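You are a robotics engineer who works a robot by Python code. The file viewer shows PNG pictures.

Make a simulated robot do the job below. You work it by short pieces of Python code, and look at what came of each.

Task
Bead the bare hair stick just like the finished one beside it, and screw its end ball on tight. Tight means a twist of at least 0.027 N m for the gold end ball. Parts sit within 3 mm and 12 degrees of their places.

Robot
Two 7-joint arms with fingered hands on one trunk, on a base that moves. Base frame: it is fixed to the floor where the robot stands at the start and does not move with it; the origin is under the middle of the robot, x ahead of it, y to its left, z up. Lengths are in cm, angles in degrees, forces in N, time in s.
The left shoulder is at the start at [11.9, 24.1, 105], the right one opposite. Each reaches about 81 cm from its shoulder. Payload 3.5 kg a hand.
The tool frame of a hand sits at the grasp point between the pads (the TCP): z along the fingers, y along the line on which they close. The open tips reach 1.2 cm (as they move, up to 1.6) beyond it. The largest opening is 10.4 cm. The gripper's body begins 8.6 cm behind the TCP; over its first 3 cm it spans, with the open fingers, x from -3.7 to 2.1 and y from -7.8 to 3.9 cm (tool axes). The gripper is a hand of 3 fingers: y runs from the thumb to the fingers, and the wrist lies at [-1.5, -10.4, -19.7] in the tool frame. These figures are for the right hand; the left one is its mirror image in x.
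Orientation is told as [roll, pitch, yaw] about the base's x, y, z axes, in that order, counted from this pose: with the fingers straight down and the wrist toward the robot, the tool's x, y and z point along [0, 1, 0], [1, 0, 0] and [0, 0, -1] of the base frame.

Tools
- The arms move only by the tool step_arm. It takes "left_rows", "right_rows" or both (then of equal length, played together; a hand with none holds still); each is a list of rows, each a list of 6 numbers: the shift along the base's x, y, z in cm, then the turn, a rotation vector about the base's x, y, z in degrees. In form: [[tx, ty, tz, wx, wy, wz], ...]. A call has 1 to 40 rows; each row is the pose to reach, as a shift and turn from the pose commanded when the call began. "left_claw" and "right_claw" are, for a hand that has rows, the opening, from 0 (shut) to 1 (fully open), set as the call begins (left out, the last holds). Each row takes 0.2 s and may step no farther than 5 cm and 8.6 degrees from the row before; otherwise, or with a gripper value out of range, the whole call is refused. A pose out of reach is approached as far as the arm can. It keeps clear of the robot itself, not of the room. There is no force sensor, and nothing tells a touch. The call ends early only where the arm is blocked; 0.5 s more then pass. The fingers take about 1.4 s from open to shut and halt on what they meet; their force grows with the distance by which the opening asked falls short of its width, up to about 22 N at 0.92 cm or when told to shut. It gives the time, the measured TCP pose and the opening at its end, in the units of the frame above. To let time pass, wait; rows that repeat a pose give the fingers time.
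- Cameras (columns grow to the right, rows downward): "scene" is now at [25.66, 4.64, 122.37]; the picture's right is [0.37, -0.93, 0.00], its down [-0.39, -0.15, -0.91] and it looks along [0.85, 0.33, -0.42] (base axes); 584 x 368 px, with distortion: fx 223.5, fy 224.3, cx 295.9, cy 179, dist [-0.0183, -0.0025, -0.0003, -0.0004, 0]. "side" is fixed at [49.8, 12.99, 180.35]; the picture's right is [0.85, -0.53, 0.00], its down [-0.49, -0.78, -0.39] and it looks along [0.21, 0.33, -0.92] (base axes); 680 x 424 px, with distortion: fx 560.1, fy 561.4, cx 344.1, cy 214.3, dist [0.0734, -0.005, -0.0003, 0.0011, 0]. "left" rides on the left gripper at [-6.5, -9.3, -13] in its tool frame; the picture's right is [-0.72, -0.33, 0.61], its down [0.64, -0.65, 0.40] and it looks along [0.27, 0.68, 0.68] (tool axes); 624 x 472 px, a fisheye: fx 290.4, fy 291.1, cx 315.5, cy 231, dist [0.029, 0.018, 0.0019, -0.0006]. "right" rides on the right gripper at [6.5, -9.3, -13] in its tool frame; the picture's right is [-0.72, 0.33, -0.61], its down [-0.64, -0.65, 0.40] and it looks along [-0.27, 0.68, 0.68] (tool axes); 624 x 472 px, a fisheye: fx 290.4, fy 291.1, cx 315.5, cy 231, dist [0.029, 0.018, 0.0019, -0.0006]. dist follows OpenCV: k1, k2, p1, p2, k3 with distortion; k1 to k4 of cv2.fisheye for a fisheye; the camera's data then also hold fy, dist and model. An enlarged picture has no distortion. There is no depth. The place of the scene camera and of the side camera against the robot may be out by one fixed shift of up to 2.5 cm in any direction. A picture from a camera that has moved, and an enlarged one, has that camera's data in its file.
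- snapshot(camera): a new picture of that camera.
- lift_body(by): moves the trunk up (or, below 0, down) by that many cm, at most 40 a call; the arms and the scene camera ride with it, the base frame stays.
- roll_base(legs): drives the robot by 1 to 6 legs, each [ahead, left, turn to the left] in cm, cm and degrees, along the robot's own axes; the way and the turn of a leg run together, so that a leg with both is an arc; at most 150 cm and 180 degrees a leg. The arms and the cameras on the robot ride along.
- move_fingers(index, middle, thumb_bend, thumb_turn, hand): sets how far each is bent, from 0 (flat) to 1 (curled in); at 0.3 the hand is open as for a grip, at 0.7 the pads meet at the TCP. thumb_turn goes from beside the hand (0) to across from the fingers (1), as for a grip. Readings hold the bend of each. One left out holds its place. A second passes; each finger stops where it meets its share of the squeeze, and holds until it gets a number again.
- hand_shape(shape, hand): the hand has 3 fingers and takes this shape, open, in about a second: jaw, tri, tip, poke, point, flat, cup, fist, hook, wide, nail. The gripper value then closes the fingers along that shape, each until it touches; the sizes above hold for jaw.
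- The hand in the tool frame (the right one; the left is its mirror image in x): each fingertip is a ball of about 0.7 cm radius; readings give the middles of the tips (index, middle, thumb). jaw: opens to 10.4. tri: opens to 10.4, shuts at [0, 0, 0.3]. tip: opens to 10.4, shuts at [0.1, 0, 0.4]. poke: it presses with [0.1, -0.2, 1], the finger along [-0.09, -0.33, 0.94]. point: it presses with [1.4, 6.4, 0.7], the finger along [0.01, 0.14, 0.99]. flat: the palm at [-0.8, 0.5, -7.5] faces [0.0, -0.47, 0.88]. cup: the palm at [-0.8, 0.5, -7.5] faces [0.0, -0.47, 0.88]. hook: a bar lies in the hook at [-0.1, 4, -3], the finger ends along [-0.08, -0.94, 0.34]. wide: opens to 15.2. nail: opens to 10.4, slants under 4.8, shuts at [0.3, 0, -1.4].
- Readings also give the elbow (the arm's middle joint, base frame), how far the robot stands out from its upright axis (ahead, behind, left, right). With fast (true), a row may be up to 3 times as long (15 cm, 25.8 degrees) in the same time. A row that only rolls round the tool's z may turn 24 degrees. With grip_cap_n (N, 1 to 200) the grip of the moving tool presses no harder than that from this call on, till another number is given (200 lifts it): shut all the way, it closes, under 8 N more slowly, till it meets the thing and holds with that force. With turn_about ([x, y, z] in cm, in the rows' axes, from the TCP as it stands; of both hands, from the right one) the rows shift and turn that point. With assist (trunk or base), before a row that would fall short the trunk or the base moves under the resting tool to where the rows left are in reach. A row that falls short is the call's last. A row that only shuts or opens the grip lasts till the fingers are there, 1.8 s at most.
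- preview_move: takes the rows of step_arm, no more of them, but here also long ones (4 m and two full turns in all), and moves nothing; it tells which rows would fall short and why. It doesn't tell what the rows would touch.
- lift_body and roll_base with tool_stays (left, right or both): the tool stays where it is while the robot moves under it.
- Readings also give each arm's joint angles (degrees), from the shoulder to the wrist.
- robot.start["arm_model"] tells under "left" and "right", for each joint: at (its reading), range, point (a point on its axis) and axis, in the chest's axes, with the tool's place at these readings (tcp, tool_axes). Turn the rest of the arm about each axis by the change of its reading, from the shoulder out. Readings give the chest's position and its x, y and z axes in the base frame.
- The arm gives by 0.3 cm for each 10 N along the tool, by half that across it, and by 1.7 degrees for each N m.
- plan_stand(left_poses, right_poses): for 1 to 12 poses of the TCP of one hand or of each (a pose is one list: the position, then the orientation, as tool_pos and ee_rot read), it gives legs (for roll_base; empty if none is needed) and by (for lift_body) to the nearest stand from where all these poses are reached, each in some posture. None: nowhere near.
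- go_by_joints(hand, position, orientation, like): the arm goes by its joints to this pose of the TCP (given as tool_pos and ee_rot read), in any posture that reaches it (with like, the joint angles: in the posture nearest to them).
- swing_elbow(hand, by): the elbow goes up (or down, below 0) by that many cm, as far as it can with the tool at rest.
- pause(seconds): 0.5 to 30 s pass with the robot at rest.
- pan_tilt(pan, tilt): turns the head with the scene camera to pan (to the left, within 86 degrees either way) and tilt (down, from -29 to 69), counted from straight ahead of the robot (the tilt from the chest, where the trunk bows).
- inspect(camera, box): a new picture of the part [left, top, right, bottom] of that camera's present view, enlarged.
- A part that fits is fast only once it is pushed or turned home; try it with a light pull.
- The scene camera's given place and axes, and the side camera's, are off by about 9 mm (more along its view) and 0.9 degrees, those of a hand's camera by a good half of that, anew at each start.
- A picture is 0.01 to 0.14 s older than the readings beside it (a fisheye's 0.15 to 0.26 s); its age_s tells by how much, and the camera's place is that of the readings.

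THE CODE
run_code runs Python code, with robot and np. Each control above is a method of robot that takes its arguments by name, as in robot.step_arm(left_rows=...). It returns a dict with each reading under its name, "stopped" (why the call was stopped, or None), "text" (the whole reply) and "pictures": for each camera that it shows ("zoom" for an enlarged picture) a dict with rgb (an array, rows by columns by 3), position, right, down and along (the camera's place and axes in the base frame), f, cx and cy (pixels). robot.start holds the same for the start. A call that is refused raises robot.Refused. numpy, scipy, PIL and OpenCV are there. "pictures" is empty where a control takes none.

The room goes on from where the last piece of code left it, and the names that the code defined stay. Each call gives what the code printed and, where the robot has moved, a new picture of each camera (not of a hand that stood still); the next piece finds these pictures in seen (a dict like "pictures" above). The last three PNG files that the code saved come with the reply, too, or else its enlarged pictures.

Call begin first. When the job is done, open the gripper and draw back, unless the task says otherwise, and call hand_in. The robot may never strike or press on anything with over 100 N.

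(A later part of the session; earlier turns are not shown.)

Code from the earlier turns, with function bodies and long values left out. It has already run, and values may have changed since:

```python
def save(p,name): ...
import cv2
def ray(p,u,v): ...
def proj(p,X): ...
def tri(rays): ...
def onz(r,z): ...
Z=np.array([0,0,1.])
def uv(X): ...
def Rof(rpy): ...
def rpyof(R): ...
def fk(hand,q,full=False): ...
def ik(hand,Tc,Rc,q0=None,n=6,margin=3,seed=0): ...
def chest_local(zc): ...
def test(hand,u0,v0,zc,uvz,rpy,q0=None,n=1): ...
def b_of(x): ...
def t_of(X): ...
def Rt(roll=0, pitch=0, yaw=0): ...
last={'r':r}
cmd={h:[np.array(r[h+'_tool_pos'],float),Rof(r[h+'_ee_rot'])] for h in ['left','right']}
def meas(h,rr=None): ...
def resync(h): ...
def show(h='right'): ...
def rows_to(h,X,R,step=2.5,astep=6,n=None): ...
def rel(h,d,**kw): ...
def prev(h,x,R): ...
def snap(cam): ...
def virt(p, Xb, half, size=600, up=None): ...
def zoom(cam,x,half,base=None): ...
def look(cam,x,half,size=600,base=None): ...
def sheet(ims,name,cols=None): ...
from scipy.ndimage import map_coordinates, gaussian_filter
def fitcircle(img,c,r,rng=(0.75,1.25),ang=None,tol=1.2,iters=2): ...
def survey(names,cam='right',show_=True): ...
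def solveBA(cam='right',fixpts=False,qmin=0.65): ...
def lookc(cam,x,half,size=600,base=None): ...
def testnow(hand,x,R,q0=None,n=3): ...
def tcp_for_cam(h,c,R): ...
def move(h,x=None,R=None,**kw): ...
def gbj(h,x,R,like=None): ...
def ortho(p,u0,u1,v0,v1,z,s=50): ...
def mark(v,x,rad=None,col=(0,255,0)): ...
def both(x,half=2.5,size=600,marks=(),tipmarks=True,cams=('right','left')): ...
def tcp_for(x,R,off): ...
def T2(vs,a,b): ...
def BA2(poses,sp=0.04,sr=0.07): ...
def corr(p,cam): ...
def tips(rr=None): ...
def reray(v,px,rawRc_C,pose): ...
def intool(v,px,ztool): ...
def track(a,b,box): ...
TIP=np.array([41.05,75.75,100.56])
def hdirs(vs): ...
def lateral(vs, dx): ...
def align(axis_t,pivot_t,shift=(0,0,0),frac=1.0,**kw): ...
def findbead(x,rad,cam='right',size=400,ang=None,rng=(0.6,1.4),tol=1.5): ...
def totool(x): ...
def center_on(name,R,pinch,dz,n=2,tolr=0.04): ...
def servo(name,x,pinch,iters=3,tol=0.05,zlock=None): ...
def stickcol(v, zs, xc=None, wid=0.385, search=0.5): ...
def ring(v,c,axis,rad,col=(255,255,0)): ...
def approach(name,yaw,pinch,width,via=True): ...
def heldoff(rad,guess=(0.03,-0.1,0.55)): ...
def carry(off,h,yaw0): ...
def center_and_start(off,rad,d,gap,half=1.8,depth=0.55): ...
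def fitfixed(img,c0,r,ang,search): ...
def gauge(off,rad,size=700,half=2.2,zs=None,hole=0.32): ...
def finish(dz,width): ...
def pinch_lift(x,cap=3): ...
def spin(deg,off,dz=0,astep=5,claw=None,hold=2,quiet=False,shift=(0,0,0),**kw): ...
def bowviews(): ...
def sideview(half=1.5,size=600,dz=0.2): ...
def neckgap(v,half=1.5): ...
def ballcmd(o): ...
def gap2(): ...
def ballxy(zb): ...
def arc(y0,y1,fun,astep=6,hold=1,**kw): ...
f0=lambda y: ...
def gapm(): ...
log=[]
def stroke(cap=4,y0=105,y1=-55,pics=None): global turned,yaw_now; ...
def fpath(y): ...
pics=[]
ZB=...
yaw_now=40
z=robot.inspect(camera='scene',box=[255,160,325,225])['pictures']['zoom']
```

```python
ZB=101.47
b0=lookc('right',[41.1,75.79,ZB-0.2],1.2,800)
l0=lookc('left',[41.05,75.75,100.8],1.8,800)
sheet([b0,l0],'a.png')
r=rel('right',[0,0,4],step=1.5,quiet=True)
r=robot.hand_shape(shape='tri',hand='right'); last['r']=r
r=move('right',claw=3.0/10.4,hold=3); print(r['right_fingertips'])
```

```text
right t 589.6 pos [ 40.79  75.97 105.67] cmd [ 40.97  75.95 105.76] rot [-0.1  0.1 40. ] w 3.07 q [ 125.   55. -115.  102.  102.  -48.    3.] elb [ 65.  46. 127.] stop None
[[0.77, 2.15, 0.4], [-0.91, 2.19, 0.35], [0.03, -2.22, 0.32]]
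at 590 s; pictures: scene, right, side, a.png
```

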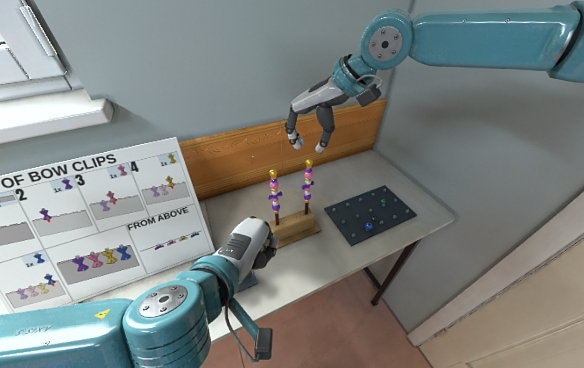

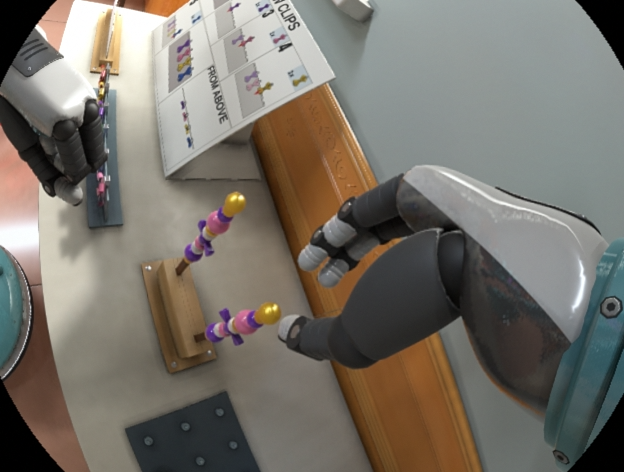

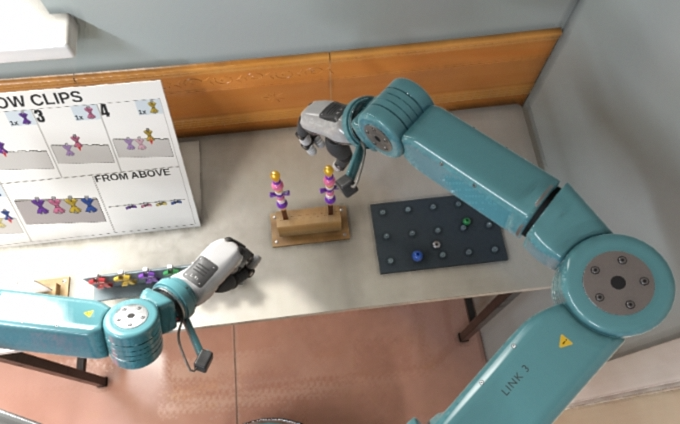

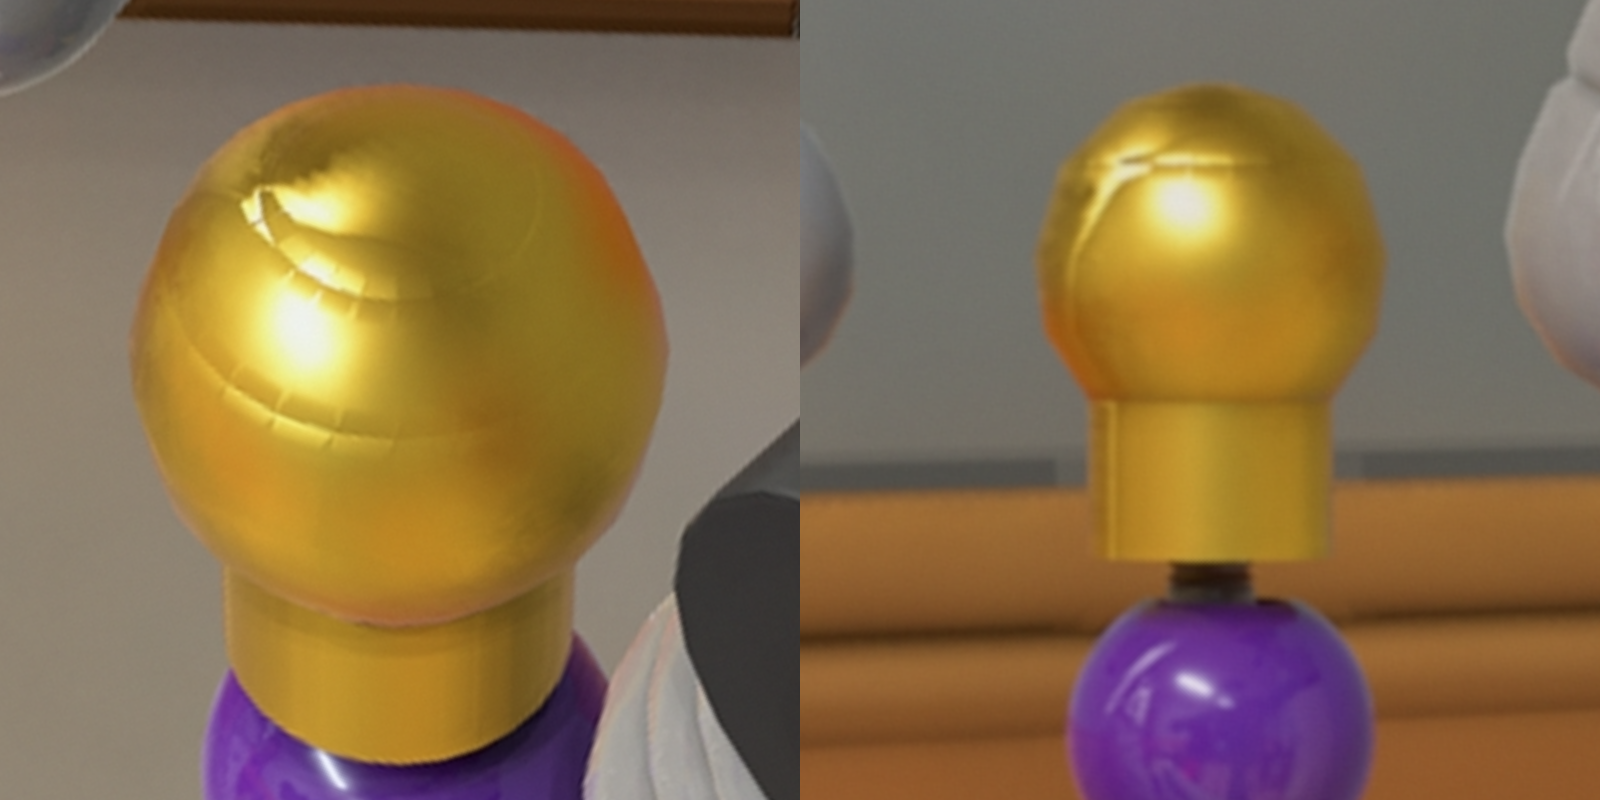

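```python
PG=np.array([-0.02,0.1,0.33]); Rg=Rt(yaw=45)
r=move('right',tcp_for([41.08,75.8,ZB+1.5],Rg,PG),Rg,step=1,quiet=True)
r=move('right',tcp_for([41.08,75.8,ZB],Rg,PG),Rg,step=0.5,hold=2,quiet=True)
p,v=ballxy(ZB); print(p)
r=move('right',tcp_for(p,Rg,PG),Rg,hold=2,quiet=True)
def unwrap():
    X,R=cmd['right']; xb=t_of(X+R@PG); v=lookc('right',xb,1.2,800)
    r0=0.79*v['f']/np.linalg.norm(b_of(xb)-v['position'])
    c,rr,q=fitfixed(cv2.resize(v['rgb'],(400,400),interpolation=cv2.INTER_AREA),(199.5,199.5),r0/2,np.r_[np.arange(130,320,2)],50); c=c*2+0.5
    o,d=ray(v,*c); C=o+d*np.linalg.norm(b_of(xb)-o)
    f=-d.copy(); f[2]=0; f/=np.linalg.norm(f); rt=np.cross(Z,f)
    az=np.radians(np.arange(-80,40,0.25)); la=np.radians(np.arange(70,15,-0.25)); A,L=np.meshgrid(az,la)
    Pn=C+0.785*(np.cos(L)[...,None]*(np.cos(A)[...,None]*f+np.sin(A)[...,None]*rt)+np.sin(L)[...,None]*Z)-v['position']
    px=v['cx']+v['f']*(Pn@v['right'])/(Pn@v['along']); py=v['cy']+v['f']*(Pn@v['down'])/(Pn@v['along'])
    im=cv2.remap(v['rgb'],px.astype('f4'),py.astype('f4'),cv2.INTER_CUBIC)
    g=im[...,1].astype(float); hp=gaussian_filter(g,(3,1.5))-gaussian_filter(g,(3,7))
    return dict(v=v,im=im,hp=np.repeat(np.clip(128+hp*14,0,255).astype(np.uint8)[...,None],3,2),raw=hp)
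u0=unwrap(); gA=gapm()
r=move('right',claw=0,grip_cap_n=6,hold=3); print(r['right_fingertips'])
u1=unwrap(); gB=gapm(); print(gA[:2],gB[:2])
sheet([u0['im'],u0['hp'],u1['im'],u1['hp']],'b.png',2)
sheet(both(TIP+[0,0,0.6],2.2,650,tipmarks=False),'a.png')
```

```text
[ 41.04  75.88 101.47]
right t 594.2 pos [ 41.07  75.75 101.73] cmd [ 41.1   75.79 101.8 ] rot [-0.1  0.1 45. ] w 0.84 q [ 118.   56. -114.  101.  103.  -44.   -5.] elb [ 66.  47. 125.] stop None
[[0.99, 0.88, 0.31], [-0.86, 0.92, 0.43], [0.04, -1.42, 0.36]]
(np.float64(0.27), 330) (np.float64(0.26), 347)
at 594 s; pictures: scene, right, side, b.png, a.png
```

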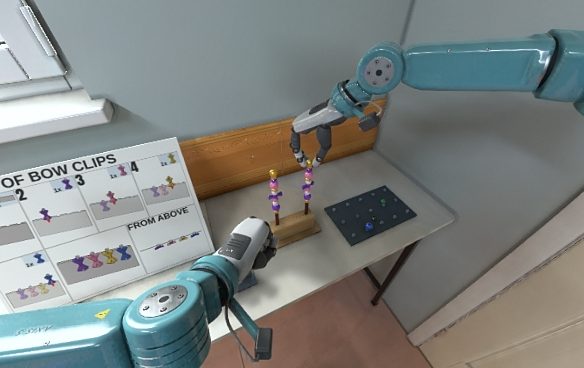

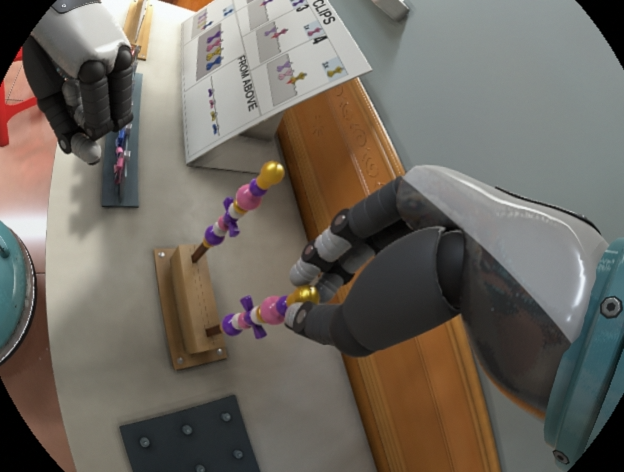

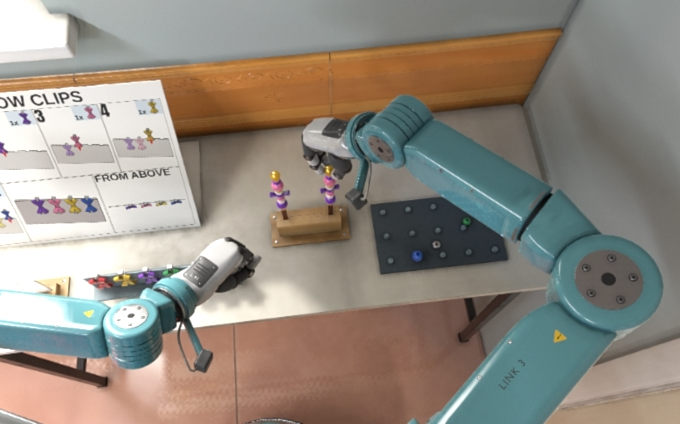

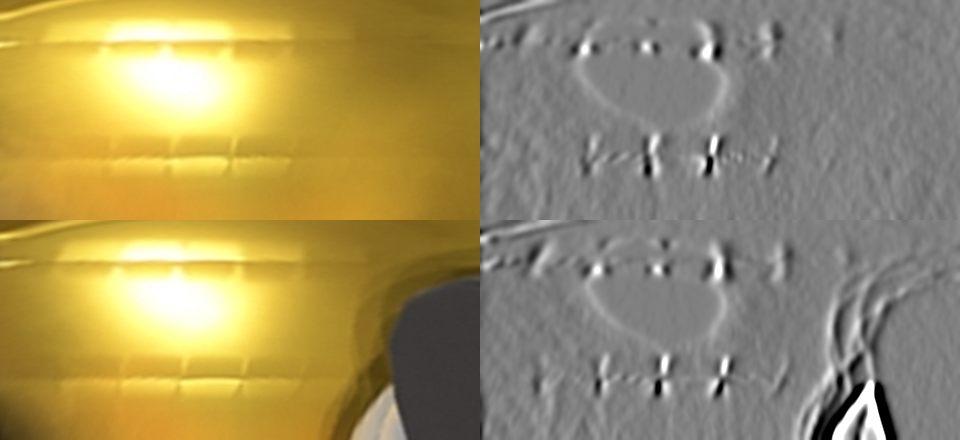

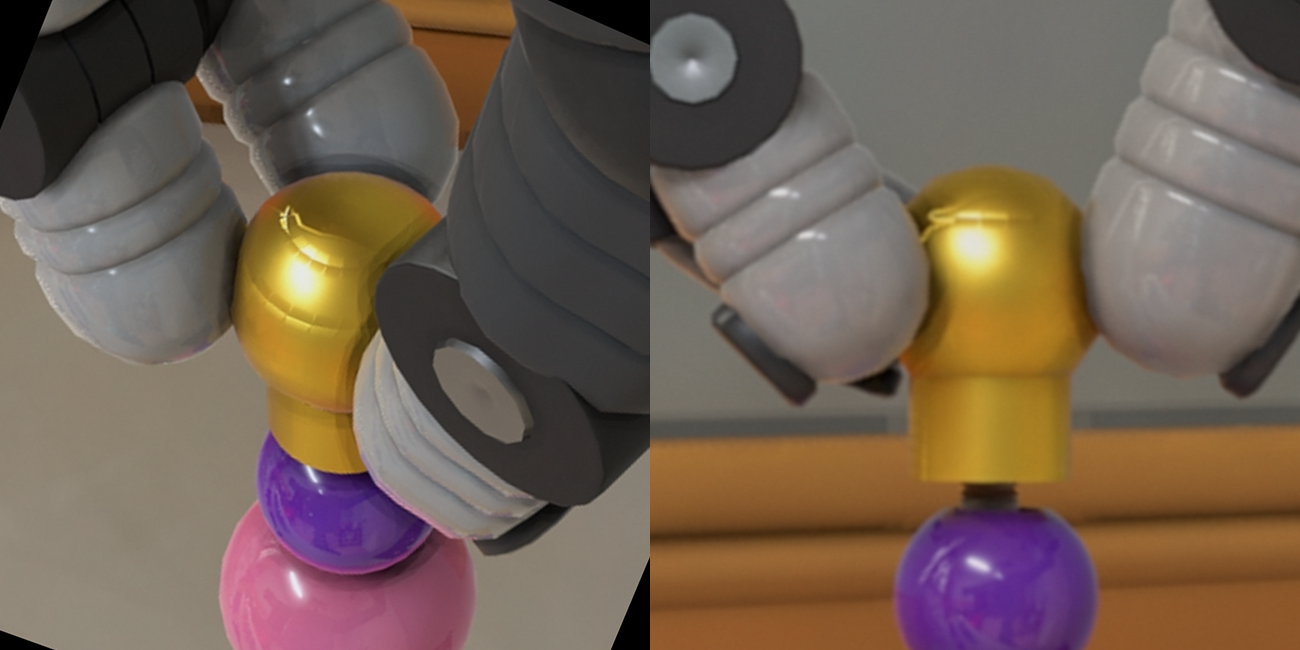

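```python
def phase(u):
    hp=u['raw']; row=hp[136:152].mean(0)[40:300]; az=np.arange(40,300)*0.25-80
    row=np.clip(row,0,None)**2
    z=(row*np.exp(2j*np.pi*az/15)).sum(); return np.angle(z)*15/2/np.pi, abs(z)/row.sum()
def twist(n,step=-4,state=None,offp=None):
    offp=np.array([0.03,-0.08,0.33]) if offp is None else offp
    u=unwrap(); ph,q=phase(u); st=state or dict(hand=0,slip=0); st['ph']=ph; strips=[u['hp'][125:185]]
    for i in range(n):
        r=spin(step,offp,astep=2,hold=1,quiet=True)
        u=unwrap(); ph,q=phase(u); dph=(ph-st['ph']+step/2+7.5)%15-7.5-step/2
        st['ph']=ph; st['hand']+=step; st['slip']+=dph; strips.append(u['hp'][125:185])
        print('hand %.0f ball %.1f q %.2f'%(st['hand'],st['hand']+st['slip'],q),r['right_fingertips'],r['right_gripper_width'])
        if r['stopped']: break
    return st,np.vstack(strips)
h0=lookc('left',[41.0,75.7,86.5],2.5,500)
st,strip=twist(10)
h1=lookc('left',[41.0,75.7,86.5],2.5,500)
sheet([strip],'b.png'); sheet(both(TIP+[0,0,0.6],2.2,500,tipmarks=False)+[h0,h1],'a.png',2); print(gapm()[:2])
```

```text
hand -4 ball -6.3 q 0.98 [[0.99, 0.88, 0.31], [-0.9, 1.01, 0.49], [0.01, -1.41, 0.34]] 0.74
hand -8 ball -6.8 q 0.98 [[0.99, 0.88, 0.31], [-0.9, 1.01, 0.49], [0.01, -1.41, 0.34]] 0.77
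hand -12 ball -9.3 q 0.98 [[0.88, 0.77, 0.46], [-0.81, 0.92, 0.44], [0.01, -1.41, 0.34]] 0.77
hand -16 ball -10.5 q 0.98 [[0.88, 0.77, 0.46], [-0.87, 0.93, 0.46], [0.01, -1.41, 0.34]] 0.77
hand -20 ball -13.1 q 0.98 [[0.88, 0.77, 0.46], [-0.87, 0.93, 0.46], [0.01, -1.41, 0.34]] 0.78
hand -24 ball -12.7 q 0.97 [[0.88, 0.77, 0.46], [-0.87, 0.93, 0.46], [0.17, -1.33, 0.33]] 0.76
hand -28 ball -11.8 q 0.95 [[0.88, 0.77, 0.46], [-0.87, 0.93, 0.46], [0.17, -1.33, 0.33]] 0.72
hand -32 ball -15.1 q 0.93 [[0.88, 0.77, 0.46], [-0.87, 0.93, 0.46], [0.17, -1.33, 0.33]] 0.72
hand -36 ball -19.1 q 0.96 [[0.88, 0.77, 0.46], [-0.87, 0.93, 0.46], [0.17, -1.33, 0.33]] 0.71
hand -40 ball -28.0 q 0.57 [[0.88, 0.77, 0.46], [-0.9, 0.97, 0.35], [0.24, -1.32, 0.29]] 0.81
(np.float64(0.2633333333333333), 368)
at 602 s; pictures: scene, right, side, b.png, a.png
```

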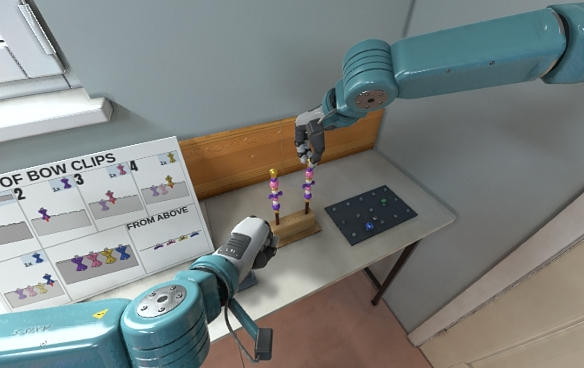

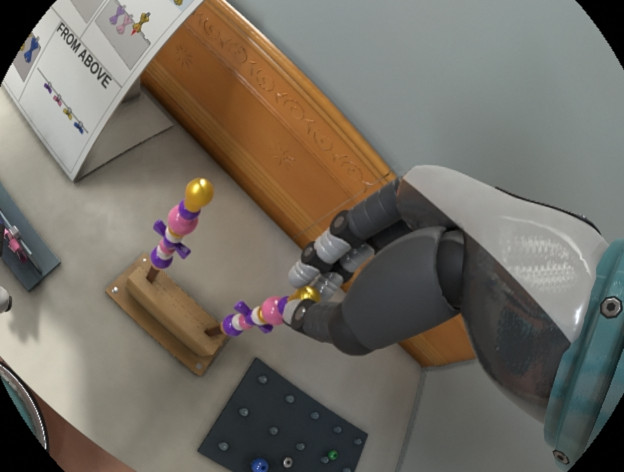

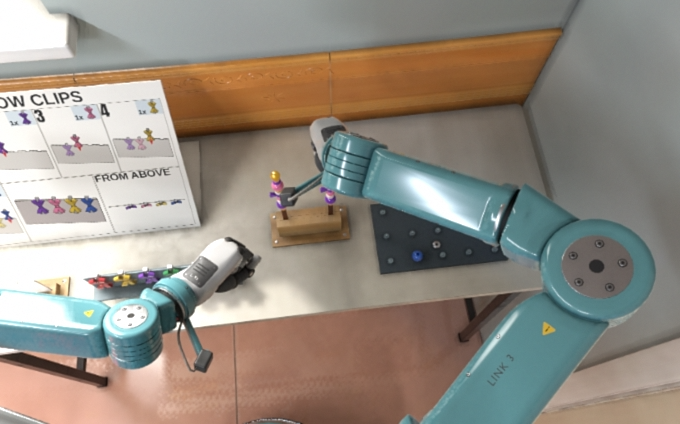

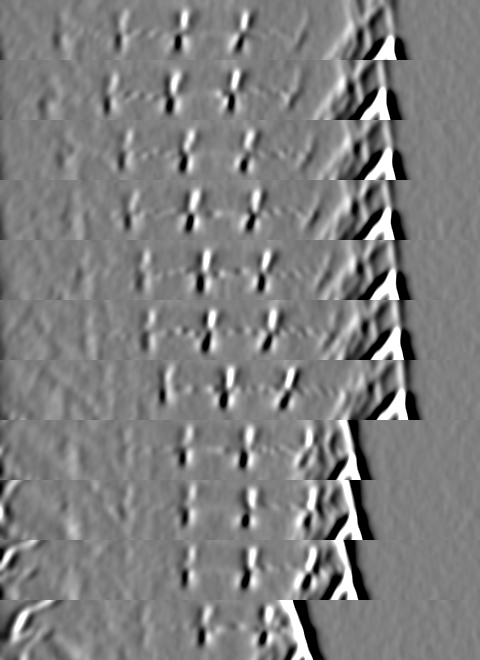

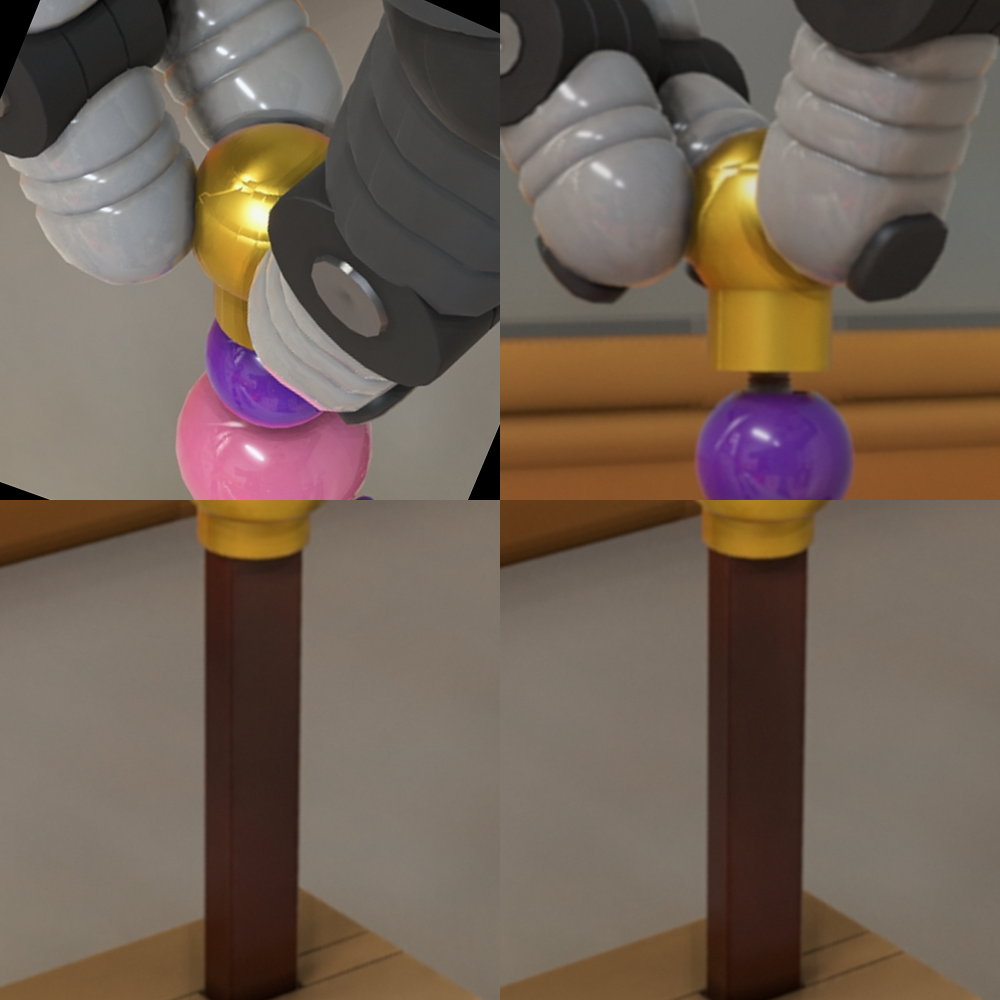

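```python
r=move('right',claw=3.0/10.4,hold=3,quiet=True)
r=move('right',tcp_for([41.04,75.88,ZB],Rg,PG),Rg,astep=6,hold=2,quiet=True)
h2=lookc('left',[41.0,75.7,86.5],2.5,500)
uo=unwrap(); print('open phase before',phase(u0),'after',phase(uo))
p,v=ballxy(ZB); print(p)
r=move('right',tcp_for(p,Rg,np.array([0,-0.02,0.33])),Rg,hold=2,quiet=True)
r=move('right',claw=0,grip_cap_n=10,hold=3); print(r['right_fingertips'])
st,strip=twist(9)
h3=lookc('left',[41.0,75.7,86.5],2.5,500)
sheet([strip],'b.png'); sheet(both(TIP+[0,0,0.6],2.2,500,tipmarks=False)+[h2,h3],'a.png',2); print(gapm()[:2])
```

```text
open phase before (np.float64(-6.662436706103293), np.float64(0.98123926663042)) after (np.float64(-3.902956576747185), np.float64(0.9813561392346334))
[ 41.27  75.73 101.47]
right t 608.1 pos [ 40.97  75.7  101.69] cmd [ 41.26  75.75 101.8 ] rot [ 0.1  0.  45. ] w 0.87 q [ 119.   56. -115.  101.  103.  -44.   -5.] elb [ 66.  47. 126.] stop None
[[0.92, 1.1, 0.36], [-0.88, 0.89, 0.4], [-0.06, -1.29, 0.32]]
hand -4 ball 0.5 q 0.95 [[0.92, 1.1, 0.36], [-0.9, 0.88, 0.29], [-0.06, -1.29, 0.32]] 0.79
hand -8 ball -0.4 q 0.81 [[0.92, 1.1, 0.36], [-0.92, 0.95, 0.48], [-0.07, -1.23, 0.28]] 0.78
hand -12 ball -2.4 q 0.85 [[0.89, 0.85, 0.41], [-0.92, 0.95, 0.48], [-0.07, -1.23, 0.28]] 0.81
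hand -16 ball -3.0 q 0.93 [[0.89, 0.85, 0.41], [-0.92, 0.95, 0.48], [-0.07, -1.23, 0.28]] 0.85
hand -20 ball -4.5 q 0.95 [[0.89, 0.85, 0.41], [-0.92, 1.05, 0.4], [0.04, -1.24, 0.12]] 0.85
hand -24 ball -4.9 q 0.86 [[0.89, 0.85, 0.41], [-0.87, 0.92, 0.39], [0.04, -1.24, 0.12]] 0.85
hand -28 ball -4.8 q 0.83 [[0.89, 0.85, 0.41], [-0.87, 0.92, 0.39], [0.04, -1.24, 0.12]] 0.85
hand -32 ball -3.0 q 0.87 [[0.89, 0.85, 0.41], [-0.87, 0.92, 0.39], [0.03, -1.17, 0.27]] 0.71
hand -36 ball -4.6 q 0.55 [[0.89, 0.85, 0.41], [-0.87, 0.92, 0.39], [0.03, -1.17, 0.27]] 0.71
(np.float64(0.26666666666666666), 359)
at 615 s; pictures: scene, right, side, b.png, a.png
```

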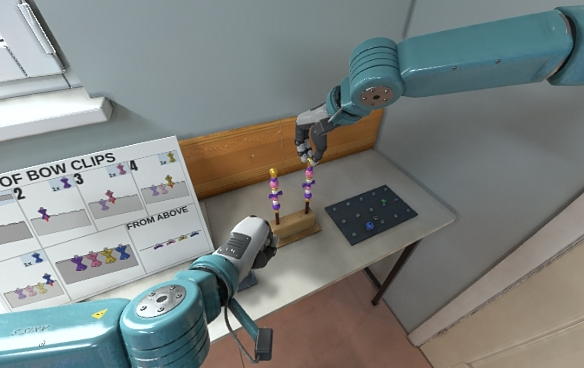

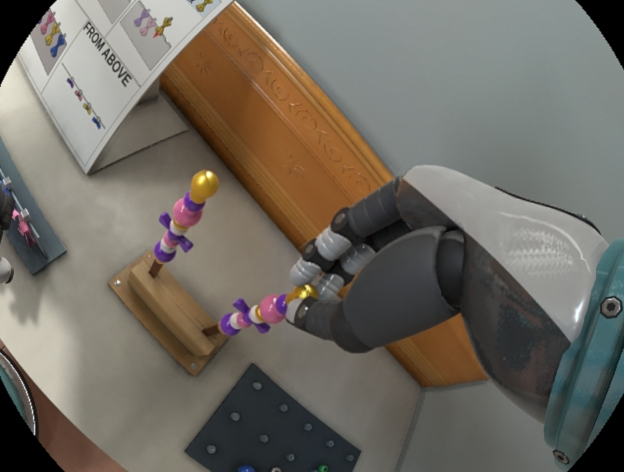

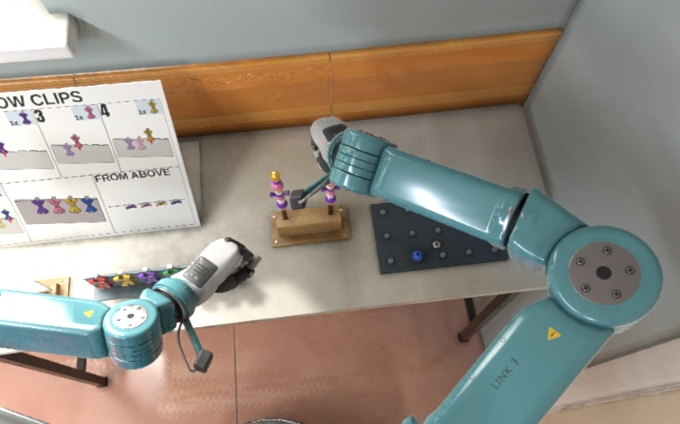

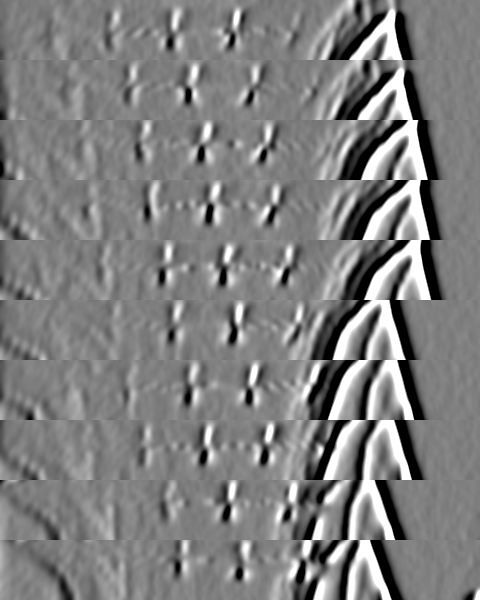

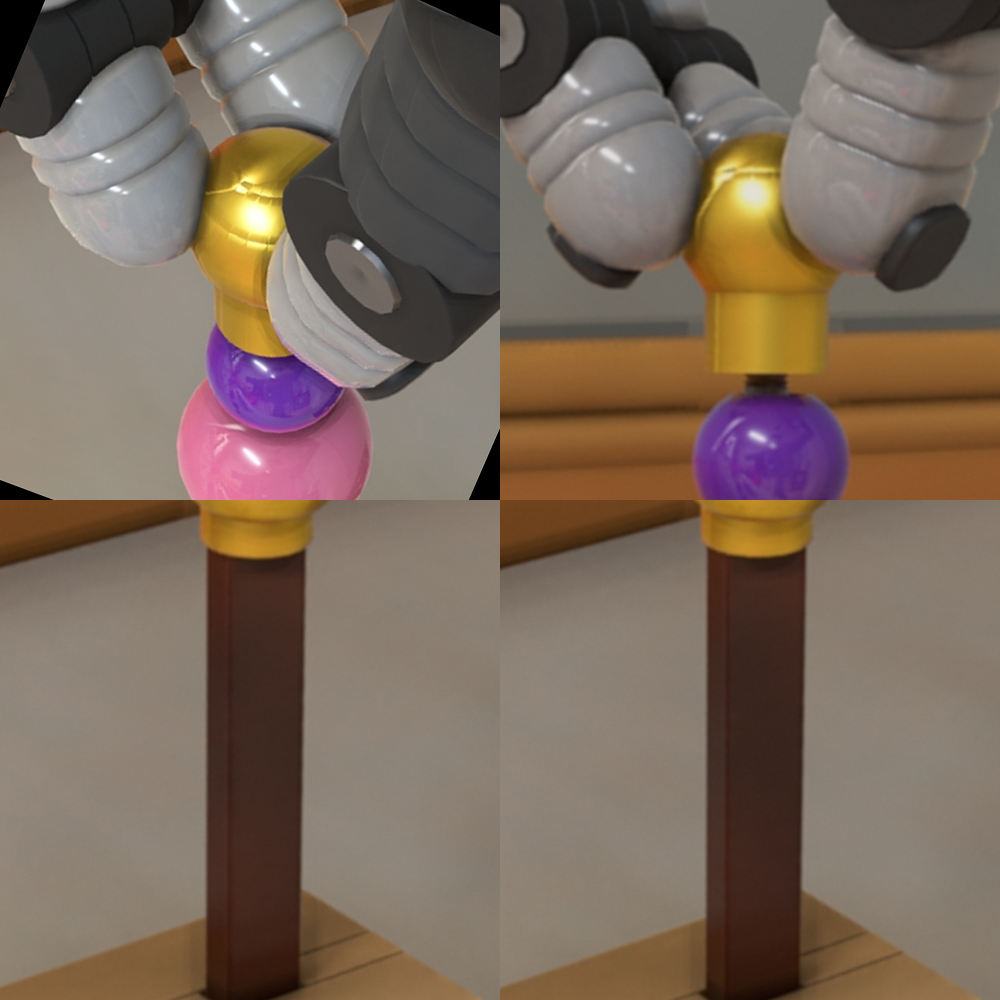

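```python
def handle():
    v=lookc('left',[41.0,75.7,86.3],1.2,600); im=v['rgb'].astype(float)[150:450].mean(0)
    g=gaussian_filter(im[:,1],2); dg=np.gradient(g); L=np.argmin(dg[:300]); Rr=300+np.argmax(dg[300:])
    b=gaussian_filter(im[:,2],2); m=L+25+np.argmax(np.gradient(b)[L+25:L+110])
    return int(L),int(m-L),int(Rr-L),v
r=move('right',claw=3.0/10.4,hold=3,quiet=True)
ZG=101.25
r=move('right',tcp_for([41.15,75.8,ZG+0.5],Rg,np.array([0,-0.02,0.33])),Rg,astep=6,hold=1,quiet=True)
r=rel('right',[0,0,-0.5],step=0.25,hold=2,quiet=True)
print('handle',handle()[:3]); uo2=unwrap(); print('open phase',phase(uo2))
p,v=ballxy(ZB); print(p,totool(p))
va=both(TIP+[0,0,0.6],2.2,500,tipmarks=False)
r=move('right',claw=0,grip_cap_n=10,hold=3); print(r['right_fingertips'])
vb=both(TIP+[0,0,0.6],2.2,500,tipmarks=False)
big=lookc('left',TIP+[0,0,6],6,900)
sheet(va+vb,'a.png',2); sheet([big],'b.png')
```

```text
handle (189, 63, 239)
open phase (np.float64(-4.0157213257989985), np.float64(0.9780375717297891))
[ 41.23  75.77 101.47] [-0.03 -0.1   0.11]
right t 622.1 pos [ 41.01  75.87 101.47] cmd [ 41.14  75.81 101.58] rot [-0.2  0.  45.2] w 0.78 q [ 121.   56. -117.  101.  104.  -44.   -5.] elb [ 66.  47. 125.] stop None
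[[0.93, 1.13, 0.34], [-0.93, 0.74, 0.31], [0.02, -1.08, 0.15]]
at 622 s; pictures: scene, right, side, a.png, b.png
```

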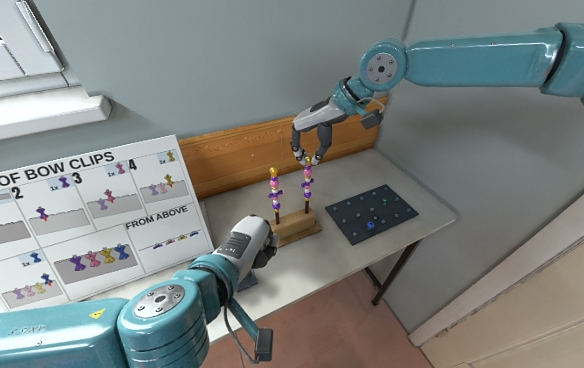

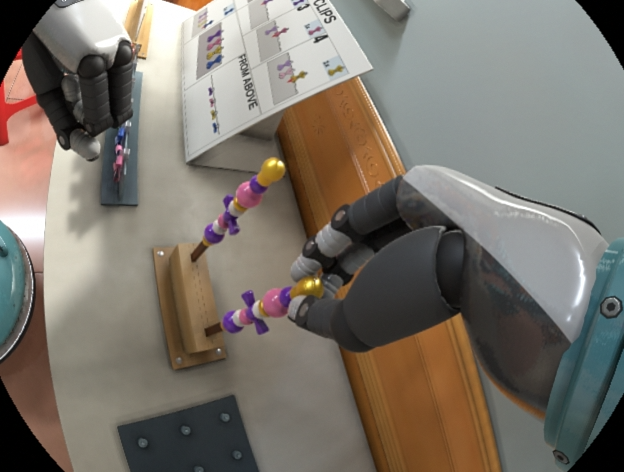

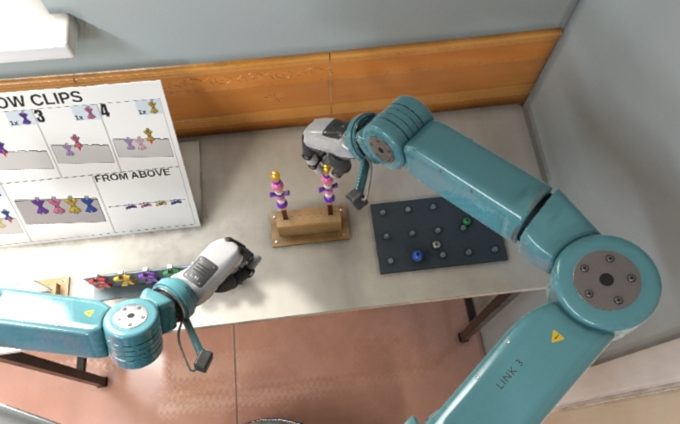

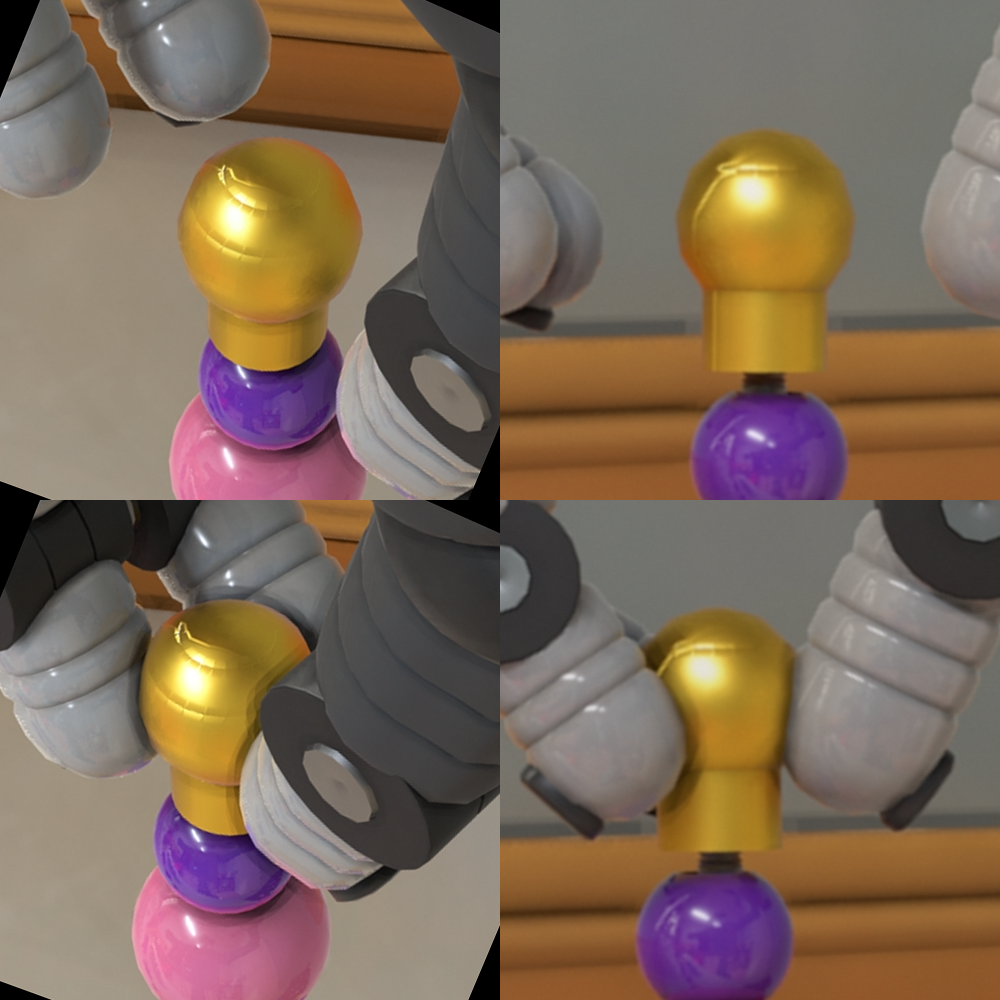

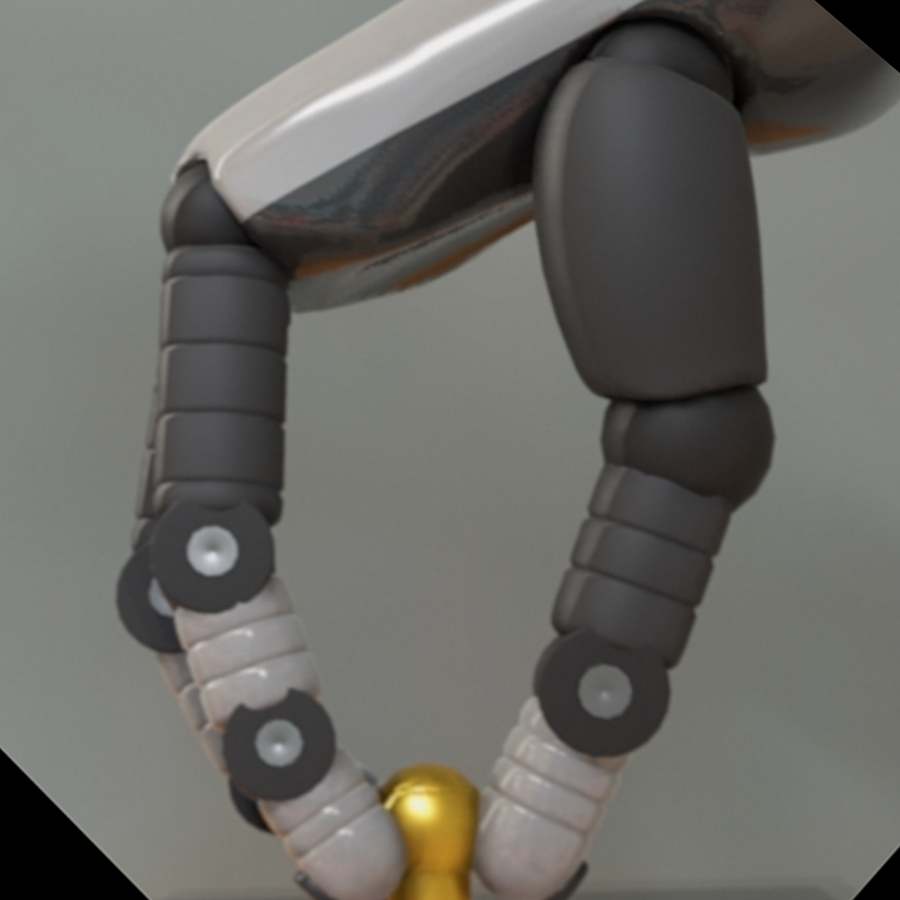

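```python
a=handle(); g=gapm(); print(a[:3],g[:2])
ims=[a[3]['rgb'],g[2]['rgb']]
r=rel('right',[0.1,-0.1,-0.22],hold=3)
a=handle(); g=gapm(); print(a[:3],g[:2])
ims+=[a[3]['rgb'],g[2]['rgb']]
v=lookc('left',[41.0,75.7,93],11,600); ims.append(v['rgb'])
v=lookc('right',[41.05,75.75,101.47],2.2,600); ims.append(v['rgb'])
sheet(ims,'a.png',3)
print(r['right_fingertips'],r['right_gripper_width'])
```

```text
(168, 69, 237) (np.float64(0.27), 207)
right t 623.0 pos [ 41.15  75.89 101.21] cmd [ 41.24  75.71 101.36] rot [-0.2  0.  45.2] w 0.78 q [ 121.   56. -117.  102.  104.  -43.   -5.] elb [ 66.  47. 125.] stop None
(176, 70, 238) (np.float64(0.2633333333333333), 236)
[[0.93, 1.13, 0.34], [-0.93, 0.74, 0.31], [0.02, -1.08, 0.15]] 0.78
at 623 s; pictures: scene, side, a.png
```

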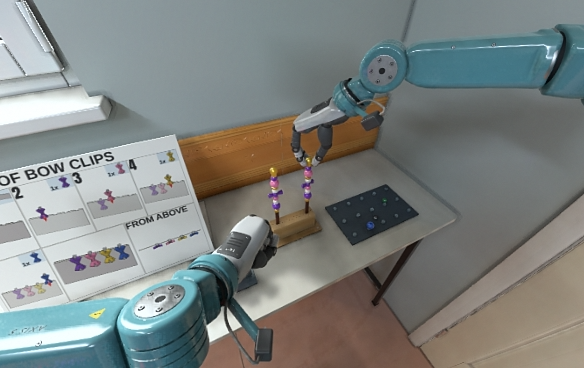

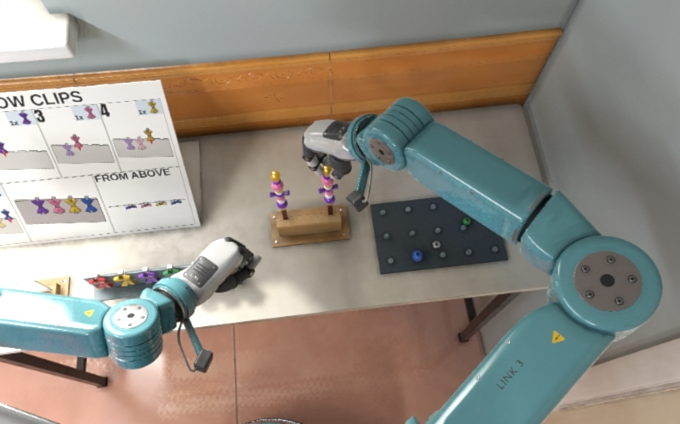

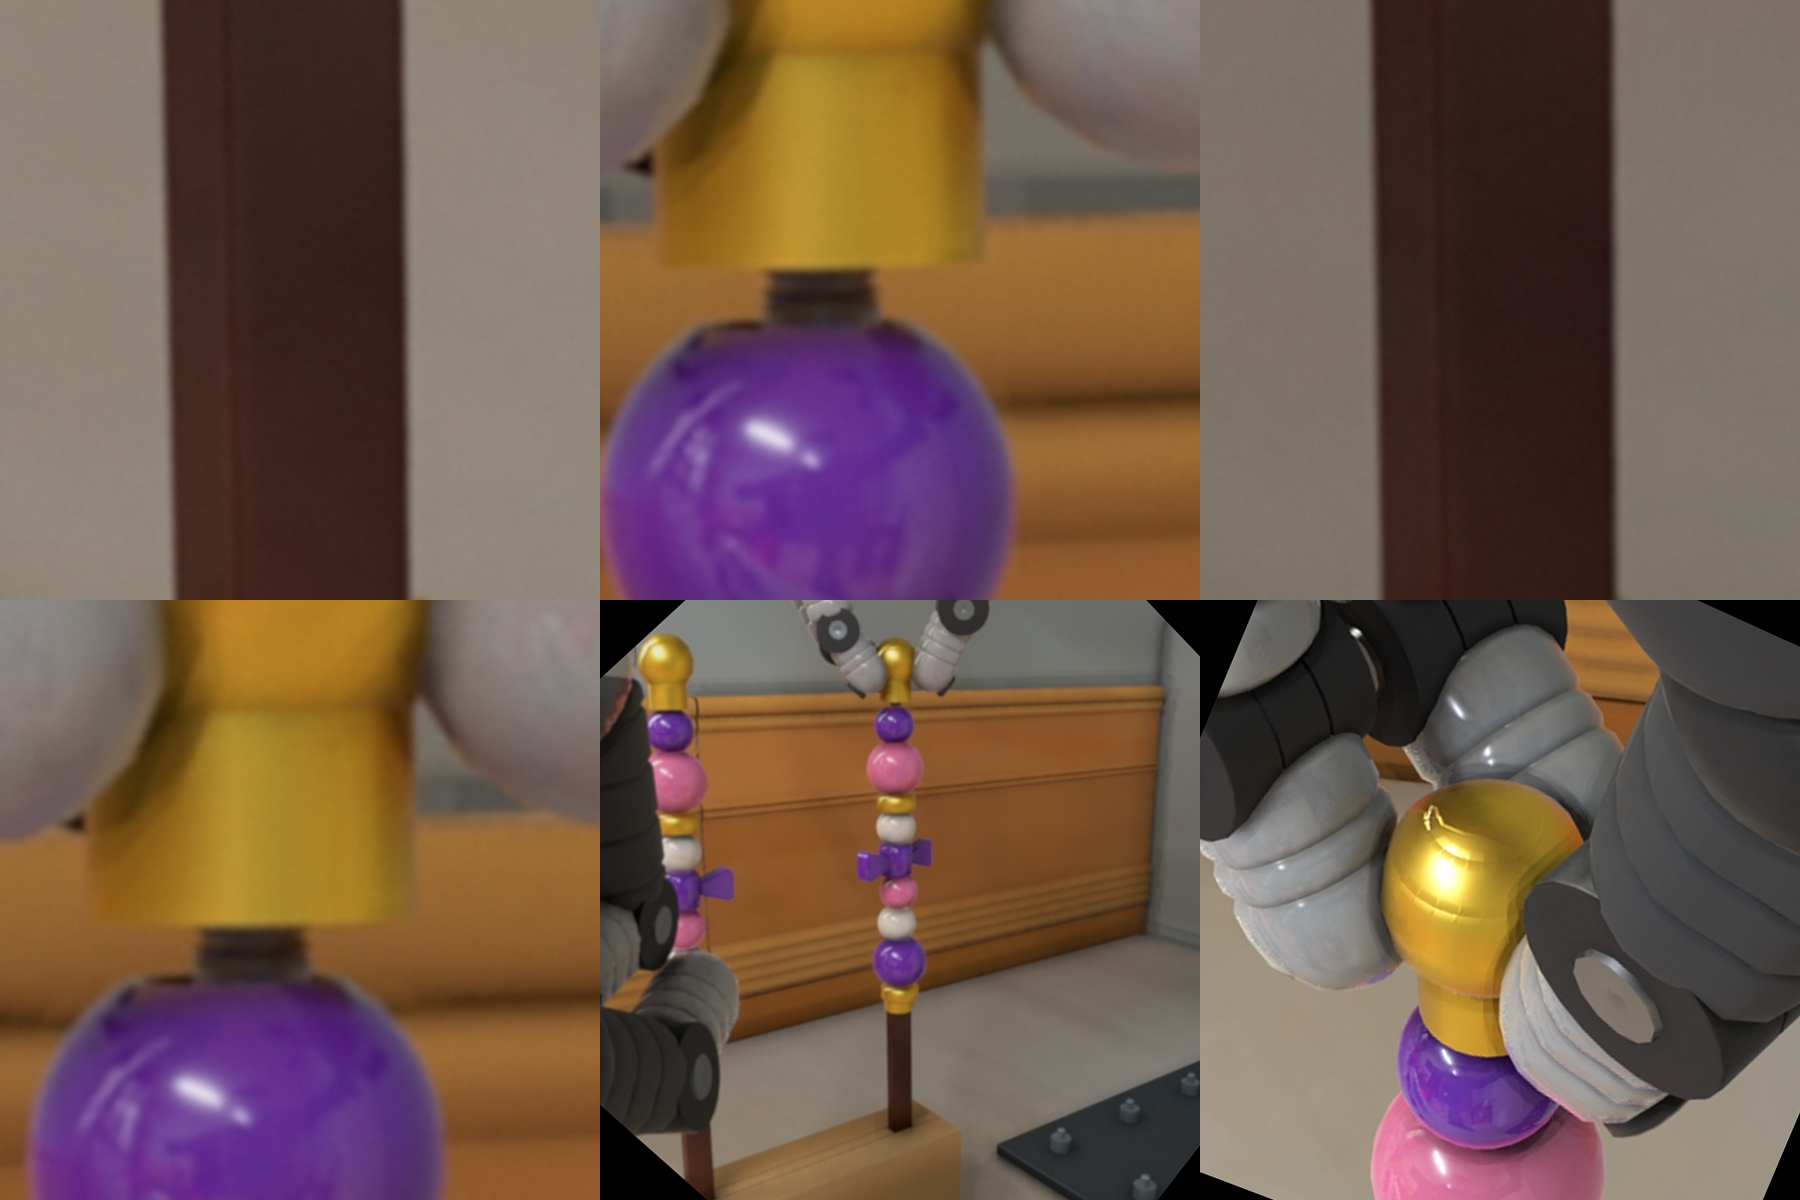

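```python
st,strip=twist(8)
a=handle(); g=gapm(); print(a[:3],g[:2])
ims=[a[3]['rgb'],g[2]['rgb']]
v=lookc('left',[41.0,75.7,93],11,600); ims.append(v['rgb'])
v=lookc('right',[41.05,75.75,101.47],2.2,600); ims.append(v['rgb'])
sheet(ims,'a.png',2)
from PIL import Image
s=np.clip(128+strip*20,0,255).astype(np.uint8) if strip.dtype!=np.uint8 else strip
Image.fromarray(s).save('b.png')
show()
```

```text
hand -4 ball 3.4 q 0.88 [[0.86, 1.05, 0.44], [-0.85, 0.79, 0.29], [0.03, -0.99, 0.28]] 0.68
hand -8 ball 8.0 q 0.73 [[0.85, 1.08, 0.44], [-0.85, 0.79, 0.29], [0.03, -0.99, 0.28]] 0.65
hand -12 ball 9.1 q 0.62 [[0.85, 1.08, 0.44], [-0.85, 0.79, 0.29], [0.03, -0.99, 0.28]] 0.66
hand -16 ball 9.5 q 0.71 [[0.85, 1.08, 0.44], [-0.85, 0.74, 0.39], [-0.07, -1.09, 0.27]] 0.58
hand -20 ball 1.5 q 0.82 [[0.81, 1.01, 0.3], [-0.85, 0.74, 0.39], [-0.03, -0.94, 0.17]] 0.58
hand -24 ball 5.0 q 0.30 [[0.97, 1.0, 0.44], [-0.93, 0.63, 0.25], [-0.05, -0.99, 0.3]] 0.66
hand -28 ball 6.7 q 0.32 [[0.97, 1.0, 0.44], [-0.9, 0.71, 0.38], [-0.05, -0.99, 0.3]] 0.41
hand -32 ball 9.8 q 0.66 [[0.95, 0.93, 0.4], [-0.87, 0.7, 0.33], [-0.05, -0.99, 0.3]] 0.47
(181, 58, 241) (np.float64(0.27666666666666667), 313)
right t 629.7 pos [ 41.24  75.78 101.2 ] cmd [ 41.28  75.72 101.36] rot [ 0.1 -0.1 13.1] w 0.47 q [ 125.   54. -122.  112.   71.  -50.   54.] elb [ 65.  47. 127.] stop None
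at 630 s; pictures: scene, right, side, a.png, b.png
```

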